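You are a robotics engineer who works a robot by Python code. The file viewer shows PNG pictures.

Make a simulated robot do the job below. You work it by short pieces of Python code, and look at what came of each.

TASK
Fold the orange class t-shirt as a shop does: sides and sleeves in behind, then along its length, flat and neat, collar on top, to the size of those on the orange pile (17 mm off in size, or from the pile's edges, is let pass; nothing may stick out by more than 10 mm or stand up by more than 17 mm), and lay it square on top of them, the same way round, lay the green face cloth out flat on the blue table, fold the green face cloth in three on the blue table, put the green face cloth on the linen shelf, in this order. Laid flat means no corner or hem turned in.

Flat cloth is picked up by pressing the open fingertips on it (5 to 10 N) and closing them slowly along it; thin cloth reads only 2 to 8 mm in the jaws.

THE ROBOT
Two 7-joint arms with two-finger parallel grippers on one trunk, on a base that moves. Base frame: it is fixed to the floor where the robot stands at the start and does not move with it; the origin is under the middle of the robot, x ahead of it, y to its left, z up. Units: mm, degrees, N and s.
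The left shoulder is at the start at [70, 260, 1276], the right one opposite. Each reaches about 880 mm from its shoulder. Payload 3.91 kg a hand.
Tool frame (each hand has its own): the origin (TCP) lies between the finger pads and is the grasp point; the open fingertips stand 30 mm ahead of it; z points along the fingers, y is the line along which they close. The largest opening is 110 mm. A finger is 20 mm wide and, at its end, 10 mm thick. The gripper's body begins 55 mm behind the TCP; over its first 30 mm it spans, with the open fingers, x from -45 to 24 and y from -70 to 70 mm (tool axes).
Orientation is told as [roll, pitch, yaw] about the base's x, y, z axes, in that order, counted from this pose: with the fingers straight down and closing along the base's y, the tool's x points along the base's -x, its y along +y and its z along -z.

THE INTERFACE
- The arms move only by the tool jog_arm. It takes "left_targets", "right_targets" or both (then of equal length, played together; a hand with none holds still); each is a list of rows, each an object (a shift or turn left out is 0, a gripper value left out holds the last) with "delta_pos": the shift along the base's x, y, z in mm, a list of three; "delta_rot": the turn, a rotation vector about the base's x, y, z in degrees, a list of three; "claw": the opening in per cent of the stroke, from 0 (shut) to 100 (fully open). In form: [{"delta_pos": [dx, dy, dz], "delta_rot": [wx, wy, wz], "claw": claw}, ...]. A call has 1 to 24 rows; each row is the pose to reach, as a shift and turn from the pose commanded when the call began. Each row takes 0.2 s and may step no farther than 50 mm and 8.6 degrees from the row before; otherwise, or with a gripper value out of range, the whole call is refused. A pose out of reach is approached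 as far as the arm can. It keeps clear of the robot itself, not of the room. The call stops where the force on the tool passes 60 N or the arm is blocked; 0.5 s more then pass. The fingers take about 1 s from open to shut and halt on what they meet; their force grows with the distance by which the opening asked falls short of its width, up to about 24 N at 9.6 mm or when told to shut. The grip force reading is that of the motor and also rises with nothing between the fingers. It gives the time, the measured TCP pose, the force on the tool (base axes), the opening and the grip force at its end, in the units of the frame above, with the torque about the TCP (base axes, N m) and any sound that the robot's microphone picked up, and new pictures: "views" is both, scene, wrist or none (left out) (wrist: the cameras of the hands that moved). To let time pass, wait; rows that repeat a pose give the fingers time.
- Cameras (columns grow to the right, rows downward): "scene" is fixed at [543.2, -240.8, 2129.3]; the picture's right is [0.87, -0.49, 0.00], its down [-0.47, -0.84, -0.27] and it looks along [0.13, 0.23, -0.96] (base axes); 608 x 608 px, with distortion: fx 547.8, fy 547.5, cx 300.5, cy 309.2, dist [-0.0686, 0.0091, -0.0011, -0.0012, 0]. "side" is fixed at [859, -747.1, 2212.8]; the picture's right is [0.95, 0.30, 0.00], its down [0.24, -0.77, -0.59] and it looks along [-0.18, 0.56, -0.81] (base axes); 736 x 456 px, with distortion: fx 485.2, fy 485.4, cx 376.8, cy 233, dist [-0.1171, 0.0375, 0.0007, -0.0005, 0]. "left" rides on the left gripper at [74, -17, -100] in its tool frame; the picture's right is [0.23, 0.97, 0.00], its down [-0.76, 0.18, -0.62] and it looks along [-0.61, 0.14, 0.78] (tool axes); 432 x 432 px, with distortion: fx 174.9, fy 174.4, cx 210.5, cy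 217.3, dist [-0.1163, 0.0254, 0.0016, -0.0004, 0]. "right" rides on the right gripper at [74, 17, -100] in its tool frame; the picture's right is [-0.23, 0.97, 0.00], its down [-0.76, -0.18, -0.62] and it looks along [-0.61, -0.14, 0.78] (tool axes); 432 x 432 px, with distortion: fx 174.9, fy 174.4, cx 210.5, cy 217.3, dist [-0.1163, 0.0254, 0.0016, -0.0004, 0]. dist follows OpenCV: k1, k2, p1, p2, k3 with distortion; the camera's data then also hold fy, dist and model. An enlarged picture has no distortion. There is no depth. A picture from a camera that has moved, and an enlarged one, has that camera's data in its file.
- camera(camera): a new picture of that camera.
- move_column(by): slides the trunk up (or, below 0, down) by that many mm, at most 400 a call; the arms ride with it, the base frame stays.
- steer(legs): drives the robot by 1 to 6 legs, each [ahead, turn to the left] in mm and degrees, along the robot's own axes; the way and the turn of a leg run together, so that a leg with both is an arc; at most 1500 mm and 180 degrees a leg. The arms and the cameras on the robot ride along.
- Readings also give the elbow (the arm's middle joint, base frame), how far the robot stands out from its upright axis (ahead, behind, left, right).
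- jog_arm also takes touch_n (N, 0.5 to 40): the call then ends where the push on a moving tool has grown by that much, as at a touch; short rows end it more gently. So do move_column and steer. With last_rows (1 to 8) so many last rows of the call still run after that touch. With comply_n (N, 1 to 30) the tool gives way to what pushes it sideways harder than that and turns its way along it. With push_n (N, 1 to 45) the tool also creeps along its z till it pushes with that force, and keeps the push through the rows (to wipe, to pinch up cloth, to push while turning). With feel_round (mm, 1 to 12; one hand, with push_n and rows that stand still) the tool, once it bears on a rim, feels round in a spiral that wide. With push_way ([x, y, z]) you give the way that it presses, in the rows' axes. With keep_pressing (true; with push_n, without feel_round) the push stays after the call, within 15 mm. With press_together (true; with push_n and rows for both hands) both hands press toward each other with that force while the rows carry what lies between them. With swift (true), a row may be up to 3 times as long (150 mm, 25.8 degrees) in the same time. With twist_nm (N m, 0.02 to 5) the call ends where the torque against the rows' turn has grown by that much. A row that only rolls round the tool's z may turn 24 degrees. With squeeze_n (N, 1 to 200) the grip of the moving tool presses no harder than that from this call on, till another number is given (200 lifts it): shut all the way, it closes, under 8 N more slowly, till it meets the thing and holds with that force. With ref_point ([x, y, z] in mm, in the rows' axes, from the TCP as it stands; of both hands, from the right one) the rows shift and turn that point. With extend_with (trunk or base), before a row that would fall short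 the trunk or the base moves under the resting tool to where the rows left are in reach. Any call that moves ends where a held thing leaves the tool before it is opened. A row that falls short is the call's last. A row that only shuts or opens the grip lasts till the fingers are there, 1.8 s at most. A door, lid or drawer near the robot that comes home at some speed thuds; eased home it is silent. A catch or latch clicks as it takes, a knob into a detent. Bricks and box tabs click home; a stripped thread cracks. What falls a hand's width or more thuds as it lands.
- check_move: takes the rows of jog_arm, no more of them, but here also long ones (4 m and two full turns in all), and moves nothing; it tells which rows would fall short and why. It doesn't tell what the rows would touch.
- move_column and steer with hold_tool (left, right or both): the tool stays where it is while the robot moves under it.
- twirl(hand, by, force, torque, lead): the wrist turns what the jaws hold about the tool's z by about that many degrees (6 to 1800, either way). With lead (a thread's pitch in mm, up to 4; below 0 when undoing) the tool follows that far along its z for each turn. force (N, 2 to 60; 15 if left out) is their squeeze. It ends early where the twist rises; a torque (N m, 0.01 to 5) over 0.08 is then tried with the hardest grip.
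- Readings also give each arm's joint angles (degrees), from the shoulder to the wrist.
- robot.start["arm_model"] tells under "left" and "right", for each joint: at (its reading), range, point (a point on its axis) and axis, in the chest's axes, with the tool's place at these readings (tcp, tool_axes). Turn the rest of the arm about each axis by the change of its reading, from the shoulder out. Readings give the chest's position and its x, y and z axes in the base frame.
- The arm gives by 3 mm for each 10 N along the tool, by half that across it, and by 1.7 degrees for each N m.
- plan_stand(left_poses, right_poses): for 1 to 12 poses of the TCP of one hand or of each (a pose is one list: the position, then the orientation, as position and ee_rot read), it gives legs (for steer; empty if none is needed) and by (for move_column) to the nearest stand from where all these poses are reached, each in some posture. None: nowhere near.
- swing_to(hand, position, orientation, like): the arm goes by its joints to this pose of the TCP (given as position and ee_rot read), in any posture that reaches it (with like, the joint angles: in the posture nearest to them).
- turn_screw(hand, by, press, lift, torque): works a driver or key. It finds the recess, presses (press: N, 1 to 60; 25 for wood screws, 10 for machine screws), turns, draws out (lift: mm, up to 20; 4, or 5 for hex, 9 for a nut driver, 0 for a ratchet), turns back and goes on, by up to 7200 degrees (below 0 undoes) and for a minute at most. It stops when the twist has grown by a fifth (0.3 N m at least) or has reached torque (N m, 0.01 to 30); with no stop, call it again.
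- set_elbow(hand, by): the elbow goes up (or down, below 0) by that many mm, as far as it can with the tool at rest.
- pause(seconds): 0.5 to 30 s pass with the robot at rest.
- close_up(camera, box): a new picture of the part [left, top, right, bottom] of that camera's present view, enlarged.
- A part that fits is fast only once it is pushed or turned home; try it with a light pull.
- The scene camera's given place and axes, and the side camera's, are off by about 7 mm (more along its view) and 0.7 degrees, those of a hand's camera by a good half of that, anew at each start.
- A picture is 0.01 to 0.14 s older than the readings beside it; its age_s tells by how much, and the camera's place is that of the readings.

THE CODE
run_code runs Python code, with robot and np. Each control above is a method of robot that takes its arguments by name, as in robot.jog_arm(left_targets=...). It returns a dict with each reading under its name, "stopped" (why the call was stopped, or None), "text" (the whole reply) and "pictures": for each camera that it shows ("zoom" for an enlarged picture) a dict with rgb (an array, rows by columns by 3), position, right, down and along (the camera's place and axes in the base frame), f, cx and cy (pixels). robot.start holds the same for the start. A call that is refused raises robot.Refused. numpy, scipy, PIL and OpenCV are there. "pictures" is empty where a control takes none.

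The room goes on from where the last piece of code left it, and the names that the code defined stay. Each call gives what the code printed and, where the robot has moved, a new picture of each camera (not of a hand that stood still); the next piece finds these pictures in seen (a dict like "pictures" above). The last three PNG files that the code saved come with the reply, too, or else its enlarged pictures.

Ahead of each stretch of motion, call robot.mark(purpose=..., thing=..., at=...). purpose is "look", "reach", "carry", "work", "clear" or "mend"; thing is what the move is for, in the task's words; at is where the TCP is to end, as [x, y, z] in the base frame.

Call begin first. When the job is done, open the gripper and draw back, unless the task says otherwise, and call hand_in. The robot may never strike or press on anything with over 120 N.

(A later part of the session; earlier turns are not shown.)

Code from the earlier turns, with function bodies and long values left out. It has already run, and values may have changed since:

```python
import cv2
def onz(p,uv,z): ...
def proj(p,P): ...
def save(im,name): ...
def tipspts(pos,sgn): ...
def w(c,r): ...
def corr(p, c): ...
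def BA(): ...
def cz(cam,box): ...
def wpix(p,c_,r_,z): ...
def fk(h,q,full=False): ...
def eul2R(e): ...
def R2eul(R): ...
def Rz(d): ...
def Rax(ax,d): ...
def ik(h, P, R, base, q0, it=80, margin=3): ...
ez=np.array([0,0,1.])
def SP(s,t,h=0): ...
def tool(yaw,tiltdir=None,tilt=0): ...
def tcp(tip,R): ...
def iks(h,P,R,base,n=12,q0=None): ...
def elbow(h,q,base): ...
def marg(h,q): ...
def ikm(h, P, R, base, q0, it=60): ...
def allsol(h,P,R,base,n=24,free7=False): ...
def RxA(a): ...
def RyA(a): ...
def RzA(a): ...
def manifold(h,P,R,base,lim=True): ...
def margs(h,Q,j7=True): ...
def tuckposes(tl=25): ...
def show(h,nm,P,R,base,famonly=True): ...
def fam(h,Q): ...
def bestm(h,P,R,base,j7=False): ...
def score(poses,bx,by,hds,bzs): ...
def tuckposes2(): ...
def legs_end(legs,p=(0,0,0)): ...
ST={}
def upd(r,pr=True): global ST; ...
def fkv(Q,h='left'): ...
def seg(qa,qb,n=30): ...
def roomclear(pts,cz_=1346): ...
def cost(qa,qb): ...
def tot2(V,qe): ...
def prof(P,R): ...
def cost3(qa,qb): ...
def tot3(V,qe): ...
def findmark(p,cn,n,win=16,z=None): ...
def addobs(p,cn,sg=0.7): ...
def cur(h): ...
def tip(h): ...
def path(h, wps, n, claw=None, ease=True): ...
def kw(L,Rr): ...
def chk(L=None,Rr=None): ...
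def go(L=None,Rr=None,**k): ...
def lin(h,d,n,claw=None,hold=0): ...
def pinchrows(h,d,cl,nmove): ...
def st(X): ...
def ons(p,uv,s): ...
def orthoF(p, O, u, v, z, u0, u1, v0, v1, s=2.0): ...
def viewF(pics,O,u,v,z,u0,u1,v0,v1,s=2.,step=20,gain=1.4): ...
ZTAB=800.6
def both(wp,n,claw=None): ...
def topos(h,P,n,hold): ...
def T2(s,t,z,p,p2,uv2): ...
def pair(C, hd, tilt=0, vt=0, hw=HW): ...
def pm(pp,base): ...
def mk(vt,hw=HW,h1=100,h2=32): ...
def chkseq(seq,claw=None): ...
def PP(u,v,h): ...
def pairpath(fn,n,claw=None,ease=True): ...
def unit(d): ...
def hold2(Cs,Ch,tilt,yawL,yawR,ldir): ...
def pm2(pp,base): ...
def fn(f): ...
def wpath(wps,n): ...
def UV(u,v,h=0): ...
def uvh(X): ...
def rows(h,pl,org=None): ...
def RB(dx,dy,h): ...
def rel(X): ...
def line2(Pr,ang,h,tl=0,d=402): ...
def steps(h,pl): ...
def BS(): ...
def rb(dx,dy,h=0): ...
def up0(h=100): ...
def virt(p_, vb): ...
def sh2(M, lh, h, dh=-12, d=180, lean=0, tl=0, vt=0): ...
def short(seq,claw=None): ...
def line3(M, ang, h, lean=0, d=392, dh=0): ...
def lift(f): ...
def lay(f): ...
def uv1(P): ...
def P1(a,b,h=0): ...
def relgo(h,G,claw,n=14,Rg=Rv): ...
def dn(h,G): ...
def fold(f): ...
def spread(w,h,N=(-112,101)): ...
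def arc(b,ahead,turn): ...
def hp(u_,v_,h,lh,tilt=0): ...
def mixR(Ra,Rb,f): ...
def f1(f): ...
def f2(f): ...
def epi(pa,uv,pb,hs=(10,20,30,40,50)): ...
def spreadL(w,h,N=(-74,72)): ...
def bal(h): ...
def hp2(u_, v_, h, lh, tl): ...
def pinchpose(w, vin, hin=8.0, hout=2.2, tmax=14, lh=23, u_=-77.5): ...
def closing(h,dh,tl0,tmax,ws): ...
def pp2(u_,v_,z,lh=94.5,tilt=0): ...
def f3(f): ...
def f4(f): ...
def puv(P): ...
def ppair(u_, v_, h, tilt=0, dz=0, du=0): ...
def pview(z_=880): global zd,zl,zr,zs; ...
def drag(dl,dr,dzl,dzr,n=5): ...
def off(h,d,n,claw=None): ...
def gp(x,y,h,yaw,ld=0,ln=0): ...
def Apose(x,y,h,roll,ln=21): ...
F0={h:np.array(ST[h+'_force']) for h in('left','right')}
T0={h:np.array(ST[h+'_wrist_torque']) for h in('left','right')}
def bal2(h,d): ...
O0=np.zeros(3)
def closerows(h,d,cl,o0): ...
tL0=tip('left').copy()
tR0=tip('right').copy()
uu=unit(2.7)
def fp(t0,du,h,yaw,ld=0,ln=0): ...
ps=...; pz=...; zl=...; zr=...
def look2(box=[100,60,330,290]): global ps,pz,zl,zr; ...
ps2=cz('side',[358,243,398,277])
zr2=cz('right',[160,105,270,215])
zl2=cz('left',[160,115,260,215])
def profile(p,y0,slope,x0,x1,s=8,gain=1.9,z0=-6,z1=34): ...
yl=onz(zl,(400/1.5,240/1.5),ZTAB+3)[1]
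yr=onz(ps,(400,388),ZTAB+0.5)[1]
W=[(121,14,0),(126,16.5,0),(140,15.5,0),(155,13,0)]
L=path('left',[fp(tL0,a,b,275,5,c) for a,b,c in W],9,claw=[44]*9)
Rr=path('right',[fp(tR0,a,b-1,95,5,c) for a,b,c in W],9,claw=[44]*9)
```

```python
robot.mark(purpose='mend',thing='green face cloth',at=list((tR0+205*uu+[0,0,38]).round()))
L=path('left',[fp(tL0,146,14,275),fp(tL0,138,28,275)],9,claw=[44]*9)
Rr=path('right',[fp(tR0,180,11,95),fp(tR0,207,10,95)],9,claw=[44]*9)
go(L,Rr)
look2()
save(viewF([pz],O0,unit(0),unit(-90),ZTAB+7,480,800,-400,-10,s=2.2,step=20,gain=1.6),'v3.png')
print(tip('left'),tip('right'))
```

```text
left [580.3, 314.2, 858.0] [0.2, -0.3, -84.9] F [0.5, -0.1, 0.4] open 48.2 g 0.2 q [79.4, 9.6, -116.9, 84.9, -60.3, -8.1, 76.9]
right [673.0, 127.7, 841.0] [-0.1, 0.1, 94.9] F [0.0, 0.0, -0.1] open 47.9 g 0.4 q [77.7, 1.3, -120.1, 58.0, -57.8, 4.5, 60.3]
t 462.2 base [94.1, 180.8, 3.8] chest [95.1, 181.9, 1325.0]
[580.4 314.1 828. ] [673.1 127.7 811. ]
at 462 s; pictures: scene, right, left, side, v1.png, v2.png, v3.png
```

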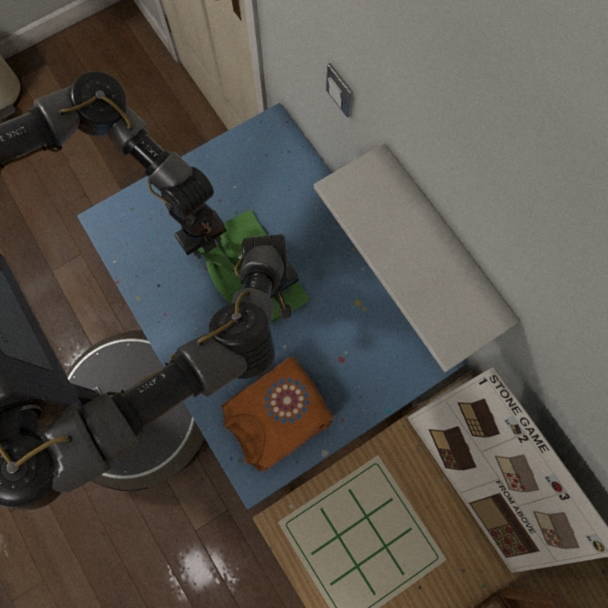

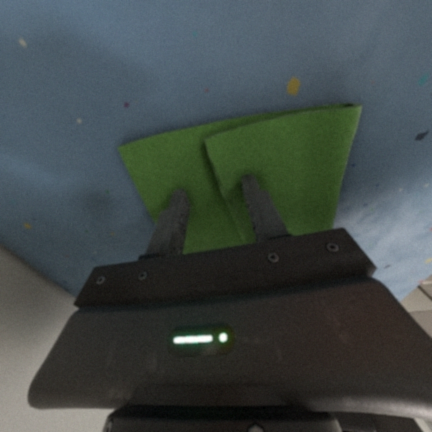

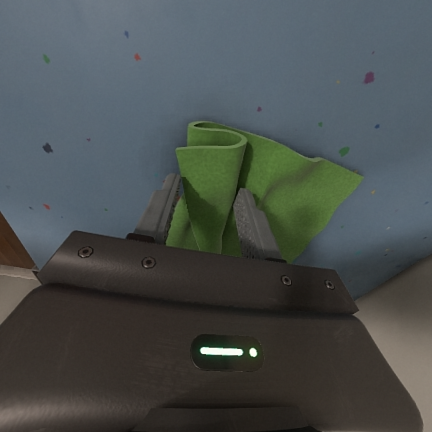

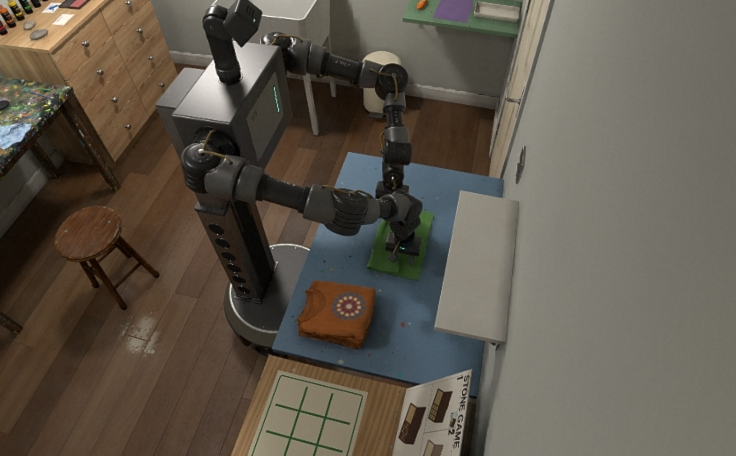

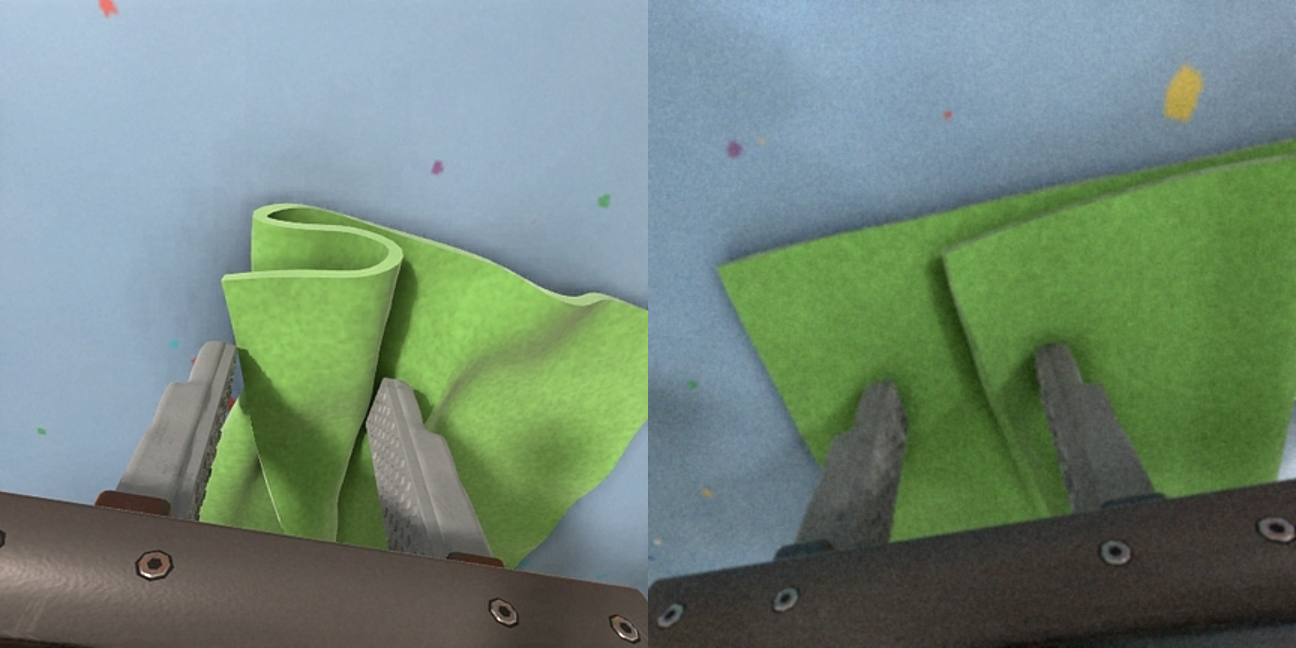

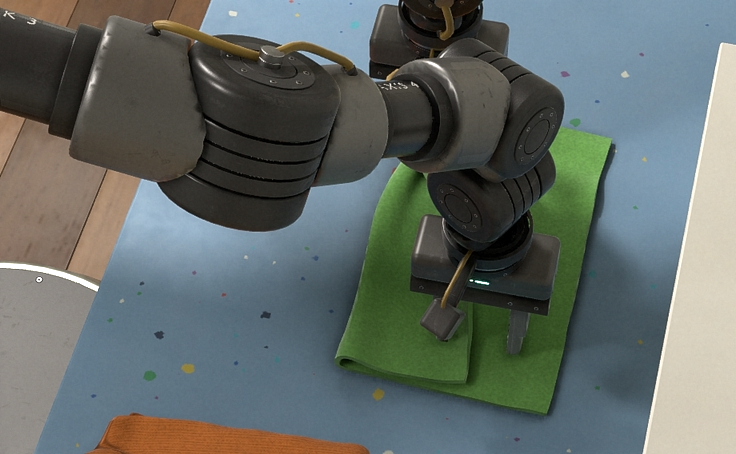

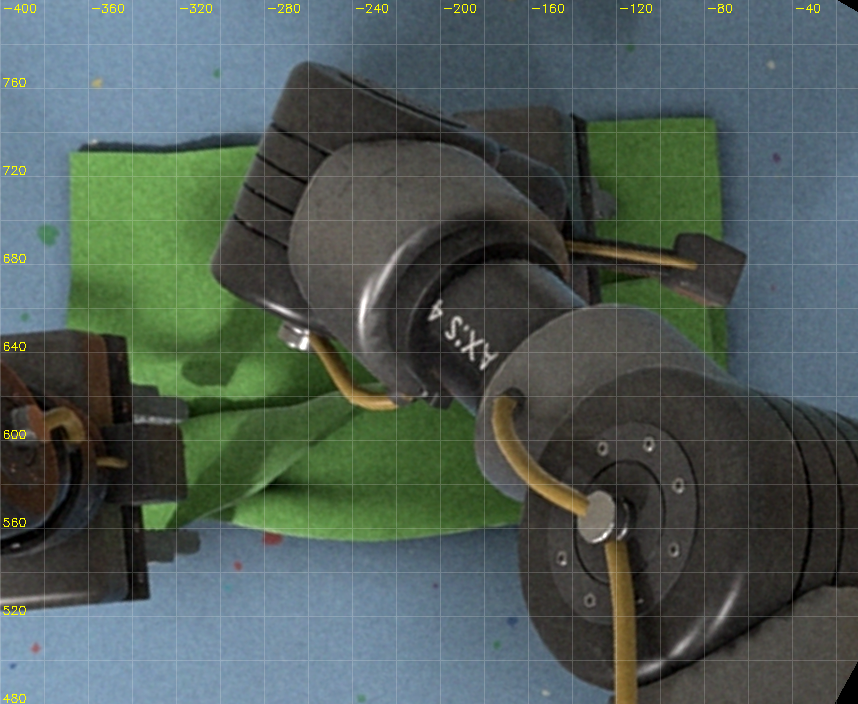

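```python
robot.mark(purpose='mend',thing='green face cloth',at=list((tL0+215*uu+[0,0,42]).round()))
L=path('left',[fp(tL0,160,26,275),fp(tL0,190,21,275),fp(tL0,222,15,275)],11,claw=[44]*11)
go(L,None)
look2()
save(viewF([pz],O0,unit(0),unit(-90),ZTAB+7,480,800,-400,-10,s=2.2,step=20,gain=1.6),'v3.png')
print(tip('left'),tip('right'))
```

```text
left [664.6, 317.8, 845.9] [-0.4, -0.1, -85.0] F [0.5, -0.2, 0.6] open 48.2 g 0.0 q [78.3, 1.5, -120.5, 57.3, -57.8, 6.1, 61.8]
right [672.9, 127.8, 840.9] [-0.1, 0.1, 94.9] F [0.1, -0.1, 0.1] open 47.9 g 0.1 q [77.7, 1.3, -120.1, 58.0, -57.7, 4.4, 60.3]
t 464.7 base [94.1, 180.8, 3.8] chest [95.2, 181.8, 1325.3]
[664.4 317.7 815.9] [673.  127.8 810.9]
at 465 s; pictures: scene, left, side, v1.png, v2.png, v3.png
```

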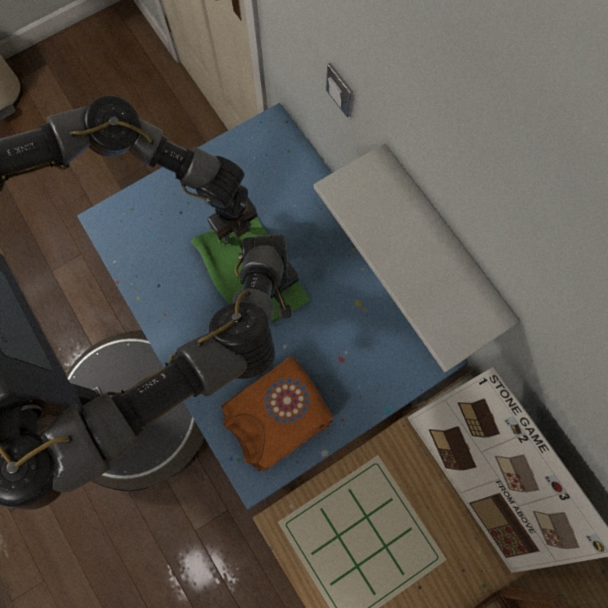

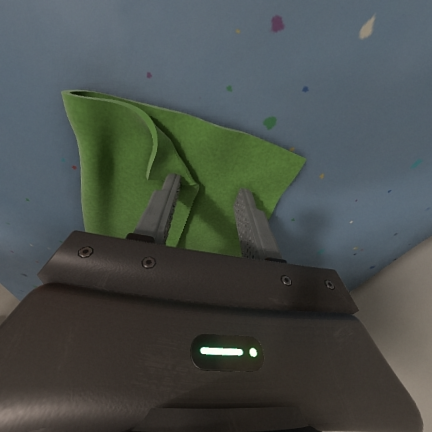

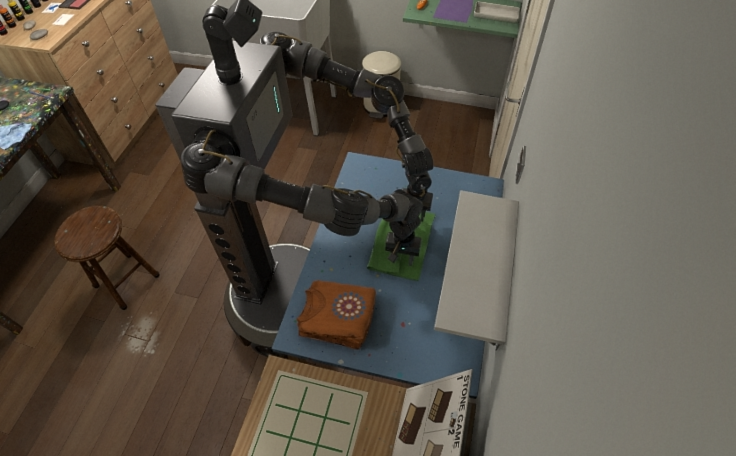

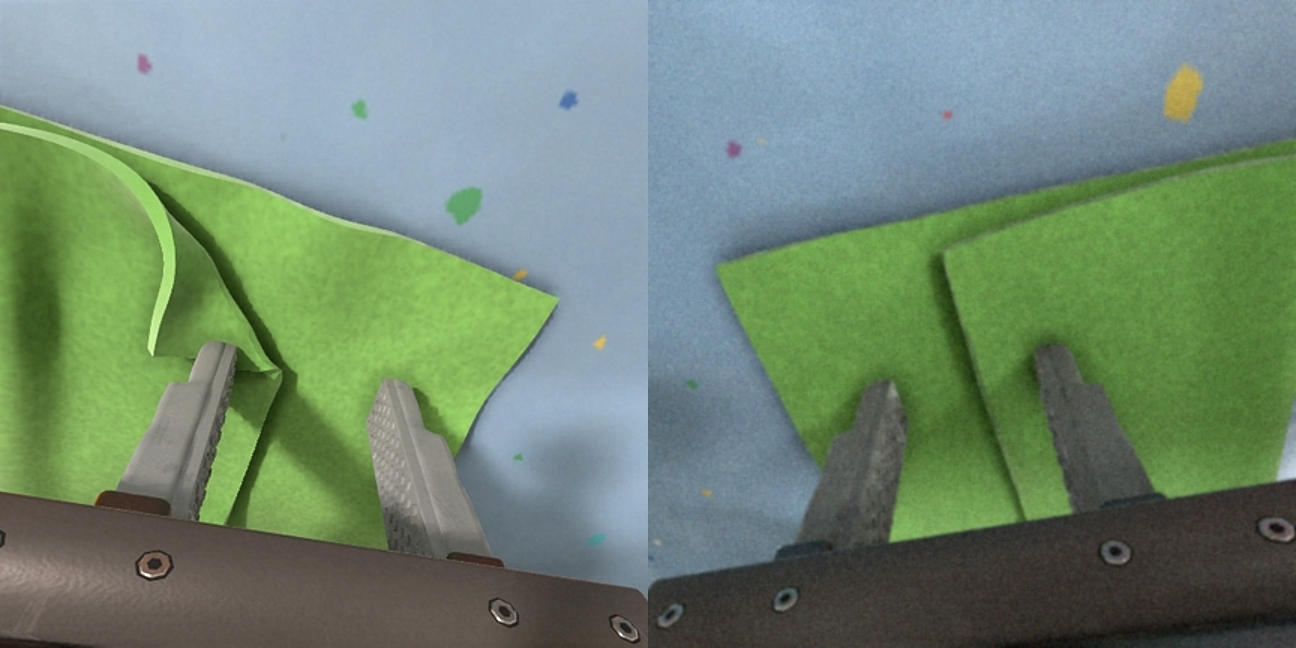

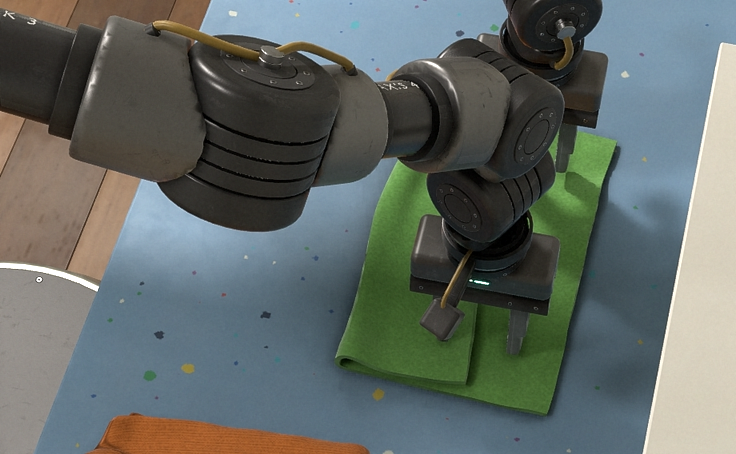

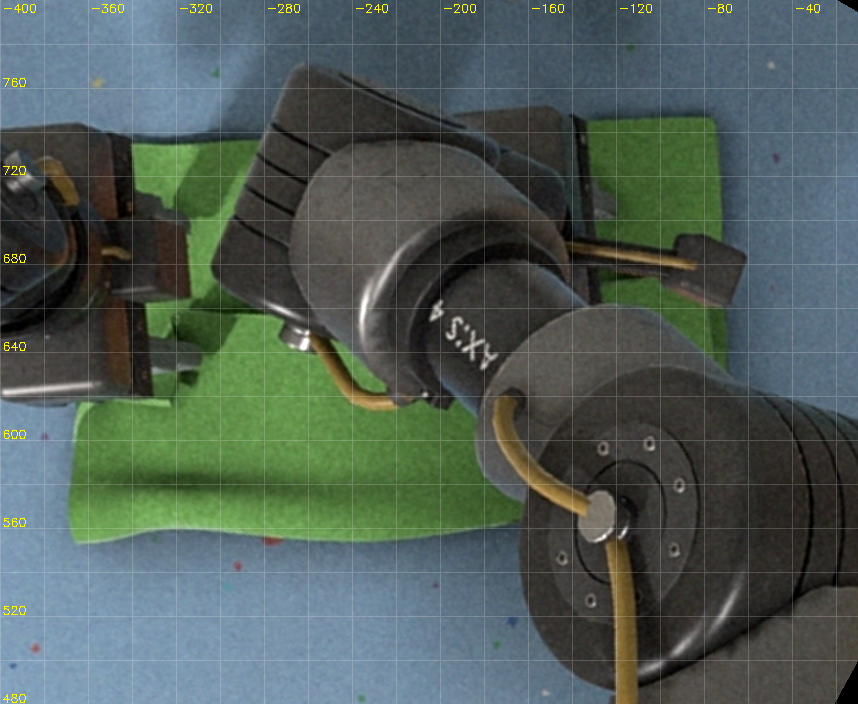

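```python
robot.mark(purpose='mend',thing='green face cloth',at=[636,308,875])
L=path('left',[gp(676,328,22,275),gp(668,322,52,274),gp(636,308,45,273)],10,claw=[44]*4+[48,52,56,56,56,56])
Rr=path('right',[gp(668,128,26,94),gp(649,130,40,93)],10,claw=[44]*4+[48,52,56,56,56,56])
go(L,Rr)
look2([60,40,370,350])
save(viewF([pz],O0,unit(0),unit(-90),ZTAB+7,480,800,-400,-10,s=2.2,step=20,gain=1.6),'v3.png')
a_=viewF([zl],O0,unit(0),unit(-90),ZTAB+5,520,780,-400,-200,s=3,step=20,gain=2.)
b_=viewF([zr],O0,unit(0),unit(-90),ZTAB+5,520,780,-240,-40,s=3,step=20,gain=2.)
save(np.hstack([a_,b_]),'v2.png')
```

```text
left [635.9, 307.8, 875.4] [0.5, 0.2, -86.9] F [0.5, -0.3, 0.5] open 62.2 g 0.1 q [82.3, 4.8, -118.5, 72.2, -60.0, 0.6, 68.9]
right [649.3, 129.9, 870.2] [0.1, -0.2, 93.2] F [0.1, -0.1, 0.2] open 61.9 g 0.1 q [81.4, 4.7, -118.0, 70.4, -60.0, 1.2, 68.8]
t 467.0 base [94.1, 180.8, 3.8] chest [95.1, 181.7, 1324.0]
at 467 s; pictures: scene, right, left, side, v1.png, v3.png, v2.png
```

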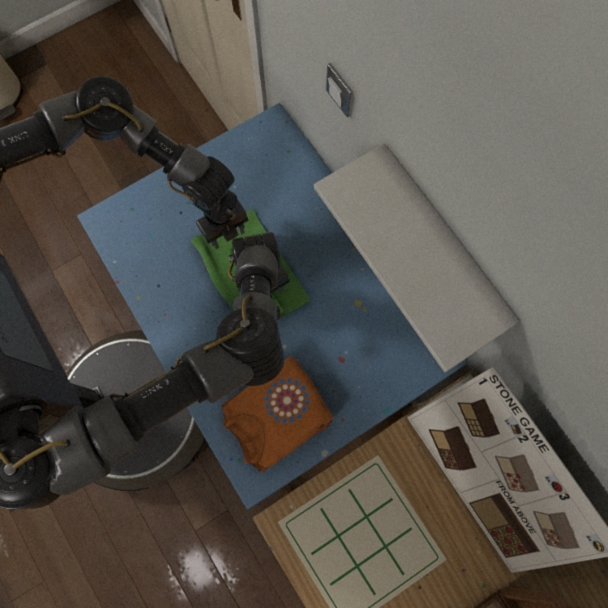

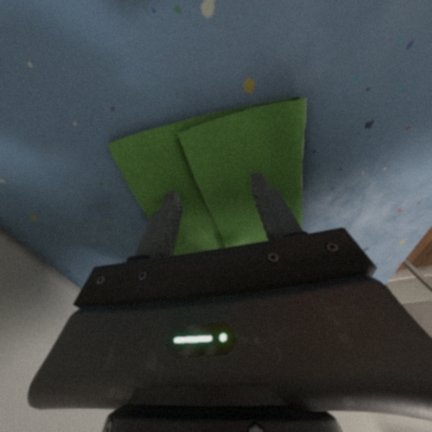

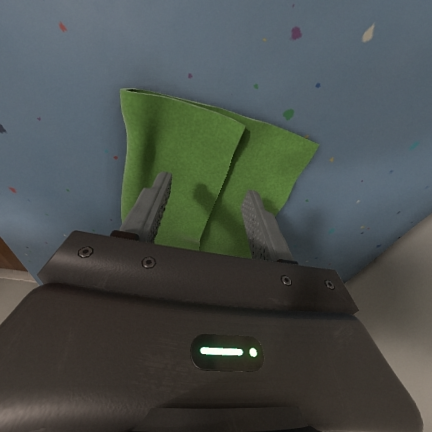

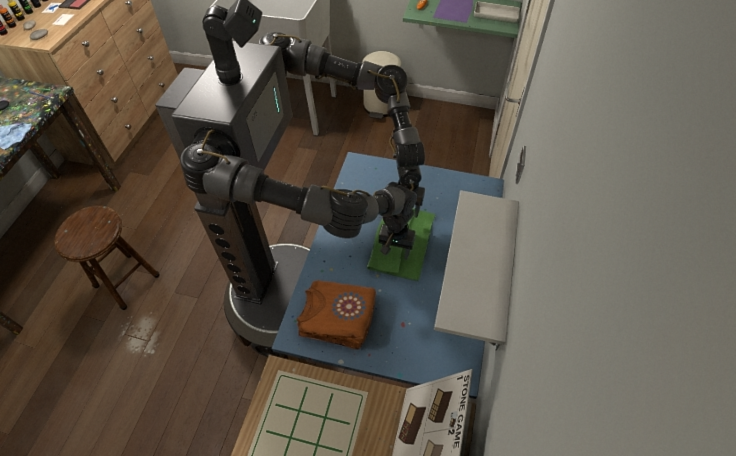

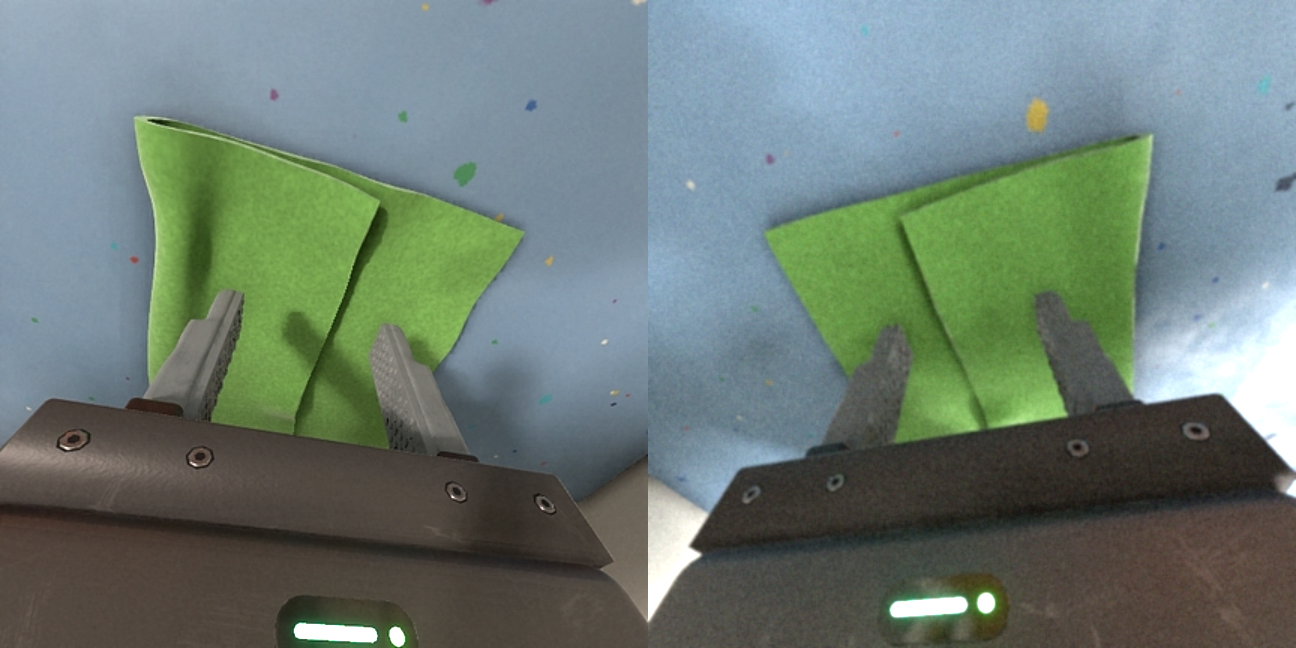

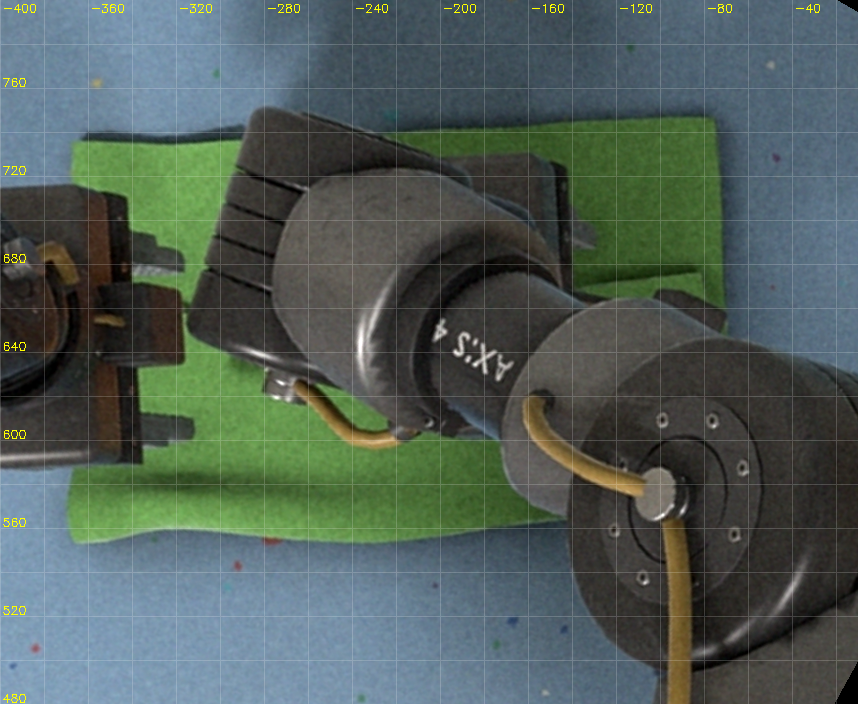

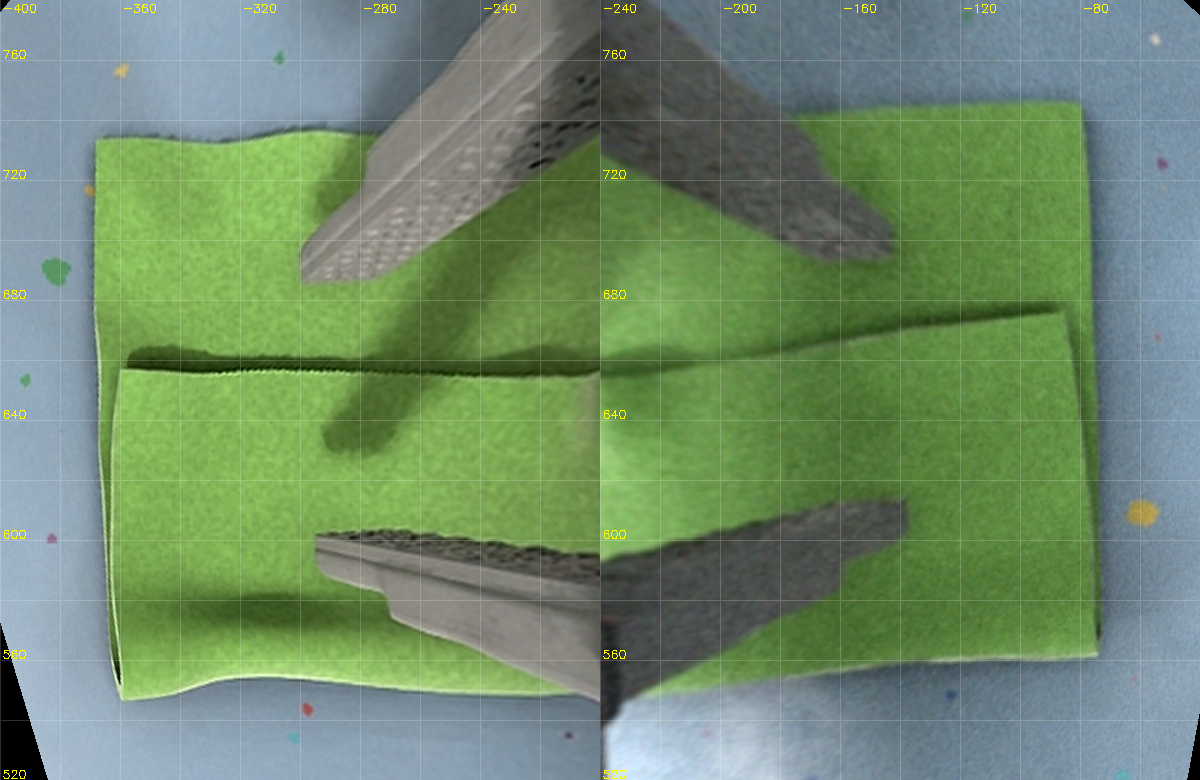

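```python
for h in('left','right'):F0[h]=np.array(ST[h+'_force']);T0[h]=np.array(ST[h+'_wrist_torque'])
robot.mark(purpose='mend',thing='green face cloth',at=[622,308,837])
def pinpose(Pin,sgn,op,dz,yaw,hd=3):
    # Pin: middle of the pinning fingertip; the other finger lies toward sgn*unit(hd) and dz higher
    s=op+10;a=np.degrees(np.arcsin(dz/s));R=tool(yaw,-sgn*unit(hd),a)
    c=np.array(Pin)+sgn*unit(hd)*s/2*np.cos(np.radians(a))+ez*dz/2
    return (tcp(c,R),R)
PinL=np.array([672,310,ZTAB+6.]);PinR=np.array([686,132,ZTAB+6.])
L=path('left',[pinpose(PinL,-1,62,4,273)],5,claw=[56]*5);Rr=path('right',[pinpose(PinR,-1,62,4,93)],5,claw=[56]*5)
go(L,Rr)
go(lin('left',[0,0,0],1,claw=[56]*4,hold=3),lin('right',[0,0,0],1,claw=[56]*4,hold=3),push_n=5)
for h in('left','right'):print(tip(h)-[0,0,ZTAB],bal2(h,unit(3)))
import inspect
print(np.cross(unit(3),ez)@np.cross(0.03*unit(3),np.array([0,0,1.]))*1000)
```

```text
left [637.9, 308.3, 838.4] [-3.6, -0.1, -87.3] F [0.8, -0.1, 0.7] open 62.2 g 0.0 q [77.9, 1.5, -120.5, 60.7, -58.9, 6.7, 62.3]
right [651.4, 130.0, 838.6] [3.1, 0.1, 93.2] F [0.4, -0.2, 0.2] open 61.9 g 0.1 q [77.6, 1.6, -119.9, 60.7, -59.2, 5.8, 63.8]
t 468.4 base [94.1, 180.8, 3.8] chest [95.3, 181.7, 1324.1]
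left [637.8, 308.4, 836.5] [-3.4, 0.0, -87.2] F [1.0, 0.1, 3.8] open 62.2 g 0.1 q [77.6, 1.3, -120.6, 60.2, -58.7, 6.6, 62.1]
right [651.4, 130.1, 835.9] [2.9, 0.1, 93.2] F [0.3, -0.7, 5.2] open 61.9 g 0.0 q [77.2, 1.4, -120.0, 59.9, -58.9, 5.8, 63.5]
t 469.6 base [94.1, 180.8, 3.8] chest [94.2, 181.7, 1324.2]
[636.  308.3   6. ] (array([0.5, 0.4, 3.3]), 6.6)
[649.9 130.    5.3] (array([ 0.2, -0.6,  5. ]), -3.6)
29.999999999999996
at 470 s; pictures: scene, right, left, side
```

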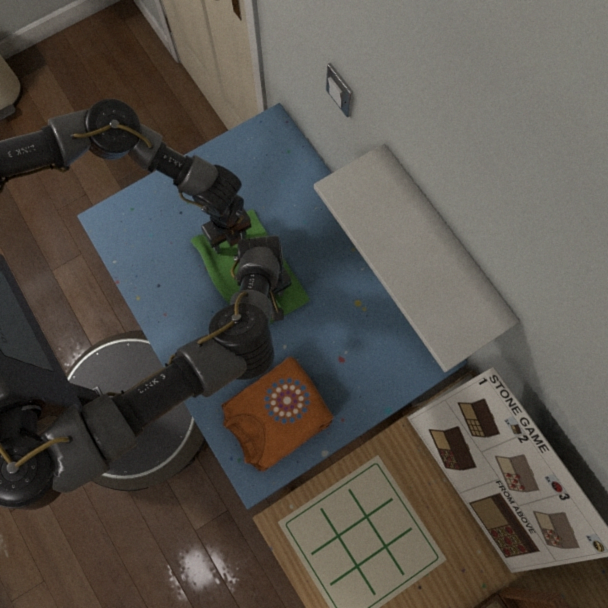

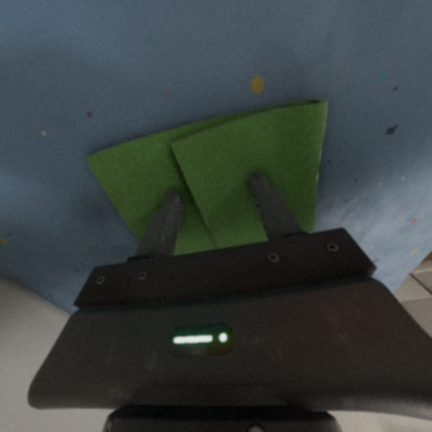

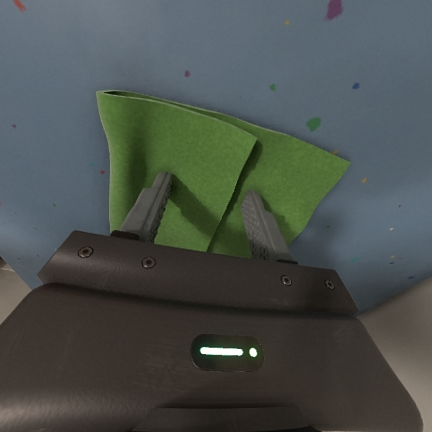

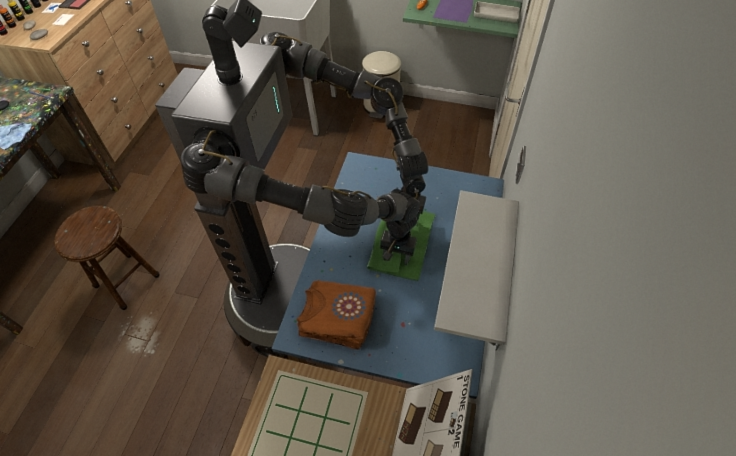

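```python
PinL=np.array([672,310,ZTAB+3.8]);PinR=np.array([686,132,ZTAB+3.5])
n=6
L=[pinpose(PinL,-1,o,4.5,273)+(o/1.1,) for o in np.linspace(62,91,n+1)[1:]]
Rr=[pinpose(PinR,-1,o,4.5,93)+(o/1.1,) for o in np.linspace(62,95,n+1)[1:]]
L.append(L[-1]);Rr.append(Rr[-1])
go(L,Rr,push_n=5)
for h in('left','right'):print(tip(h)-[0,0,ZTAB],bal2(h,unit(3)))
def look3(x0=500,x1=780):
    look2([30,20,400,390])
    save(viewF([pz],O0,unit(0),unit(-90),ZTAB+7,x0-20,x1+20,-400,-10,s=2.2,step=20,gain=1.6),'v3.png')
    a_=viewF([zl],O0,unit(0),unit(-90),ZTAB+6,x0,x1,-400,-200,s=3,step=20,gain=2.)
    b_=viewF([zr],O0,unit(0),unit(-90),ZTAB+6,x0,x1,-240,-40,s=3,step=20,gain=2.)
    save(np.hstack([a_,b_]),'v2.png')
look3()
```

```text
left [623.4, 307.0, 836.0] [-2.4, 0.0, -87.2] F [0.7, -0.4, 6.1] open 91.0 g 0.1 q [77.6, 3.2, -119.5, 66.2, -58.6, 2.3, 65.2]
right [635.9, 130.2, 836.1] [2.3, 0.3, 92.8] F [1.8, -0.5, 4.3] open 94.6 g 0.0 q [77.2, 3.1, -118.7, 65.7, -59.3, 1.9, 66.9]
t 471.3 base [94.1, 180.8, 3.8] chest [94.6, 181.6, 1324.1]
[622.1 306.9   5.4] (array([ 0.2, -0.1,  5.6]), 32.2)
[634.7 130.    5.5] (array([ 1.7, -0.4,  4.1]), 16.6)
at 471 s; pictures: scene, right, left, side, v1.png, v3.png, v2.png
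```

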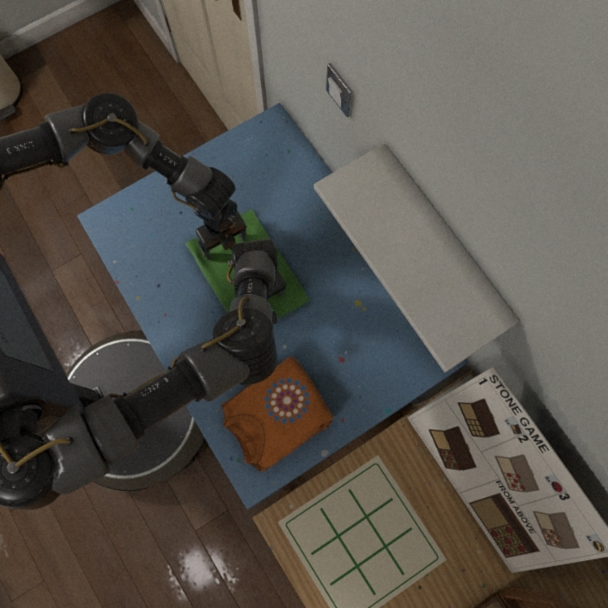

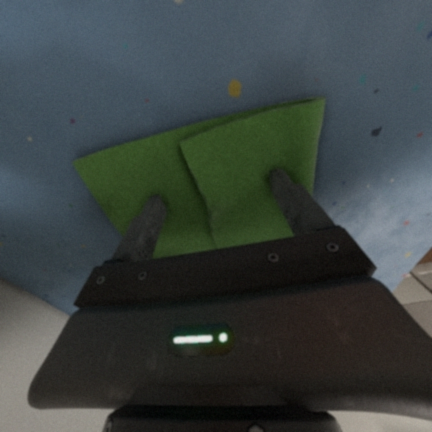

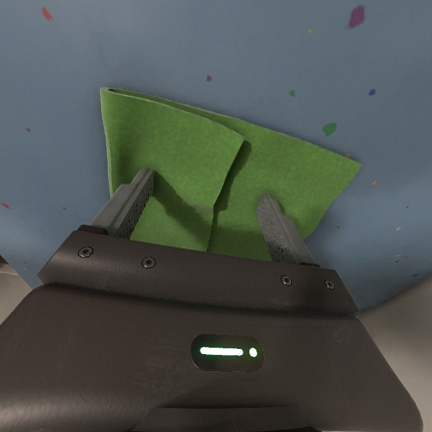

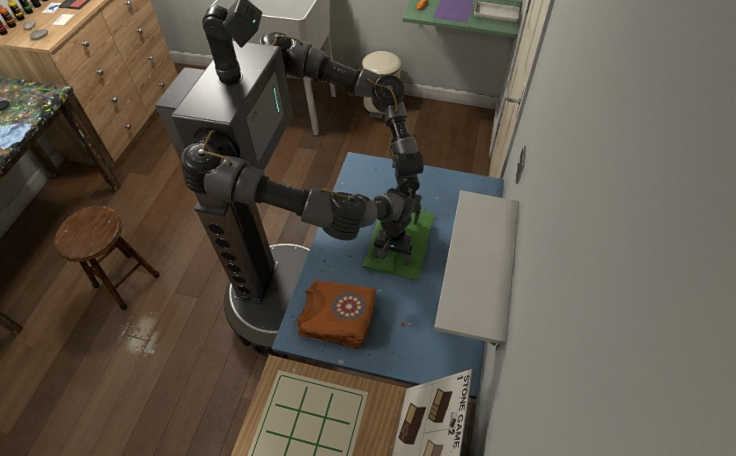

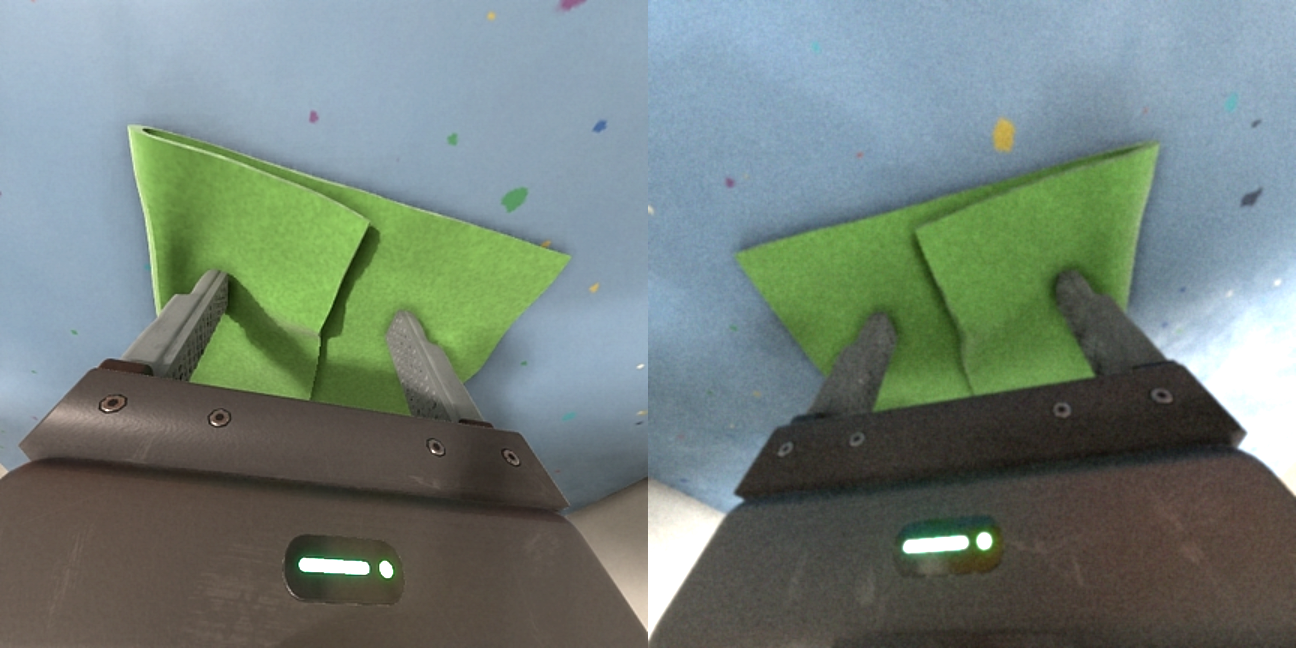

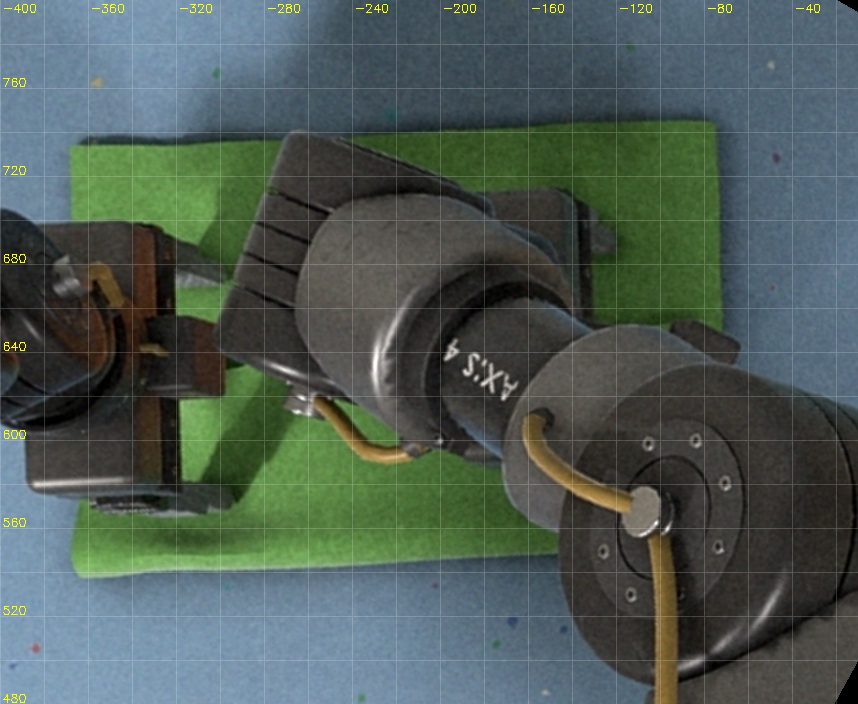

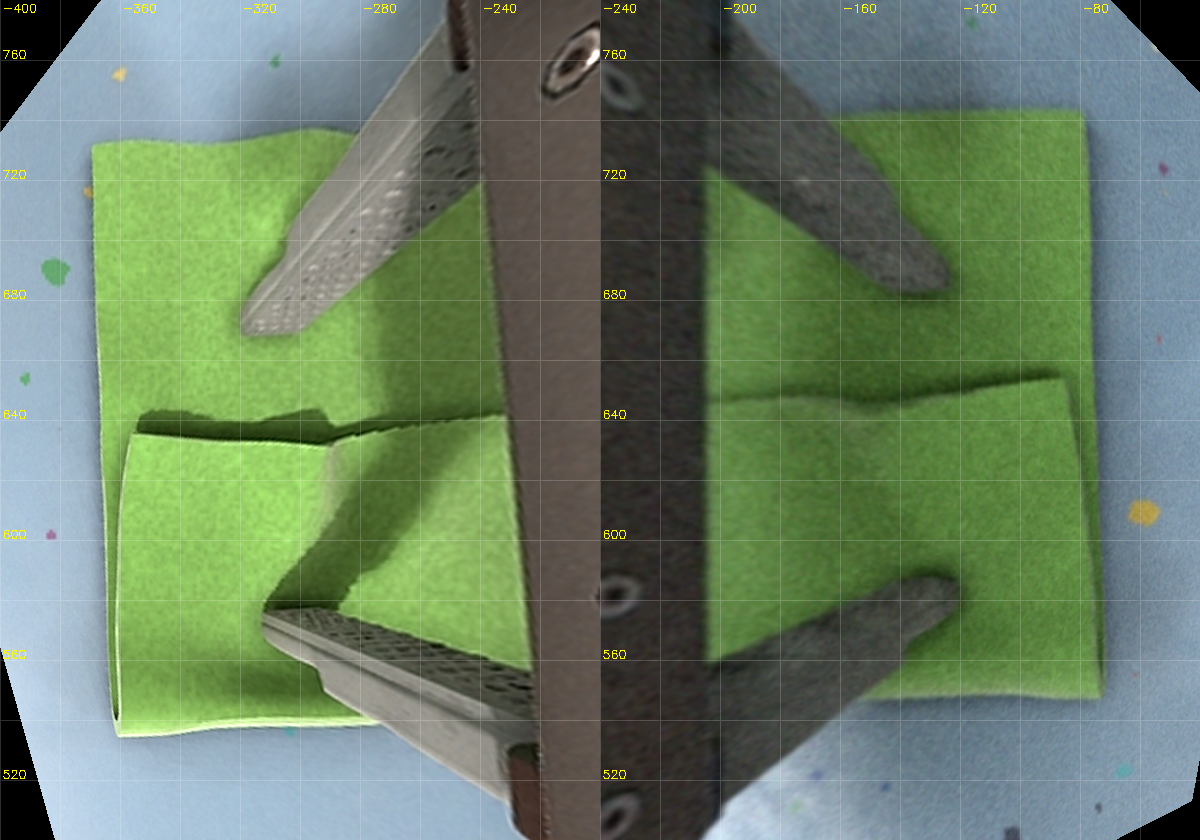

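```python
PinL=np.array([672.5,310,ZTAB+3.3]);PinR=np.array([687,132,ZTAB+3.3])
n=3
L=[pinpose(PinL,-1,o,4.0,273)+(o/1.1,) for o in np.linspace(91,102,n+1)[1:]]
Rr=[pinpose(PinR,-1,o,4.0,93)+(o/1.1,) for o in np.linspace(95,109.5,n+1)[1:]]
L.append(L[-1]);Rr.append(Rr[-1])
go(L,Rr,push_n=5)
for h in('left','right'):print(tip(h)-[0,0,ZTAB],bal2(h,unit(3)))
look3()
```

```text
left [617.7, 307.4, 836.0] [-1.9, 0.1, -86.8] F [2.5, 0.0, 5.0] open 101.4 g 0.1 q [77.5, 4.1, -119.0, 68.6, -58.6, 0.4, 66.8]
right [627.9, 128.8, 835.8] [2.0, 0.0, 92.8] F [0.6, 0.7, 5.2] open 108.9 g 0.1 q [77.2, 4.3, -118.2, 68.9, -59.1, -0.2, 68.3]
t 472.6 base [94.1, 180.8, 3.8] chest [94.6, 181.7, 1324.1]
[616.7 307.4   5.4] (array([2. , 0.3, 4.5]), 2.8)
[626.9 128.7   5.2] (array([0.5, 0.8, 5. ]), 16.2)
at 473 s; pictures: scene, right, left, side, v1.png, v3.png, v2.png
```

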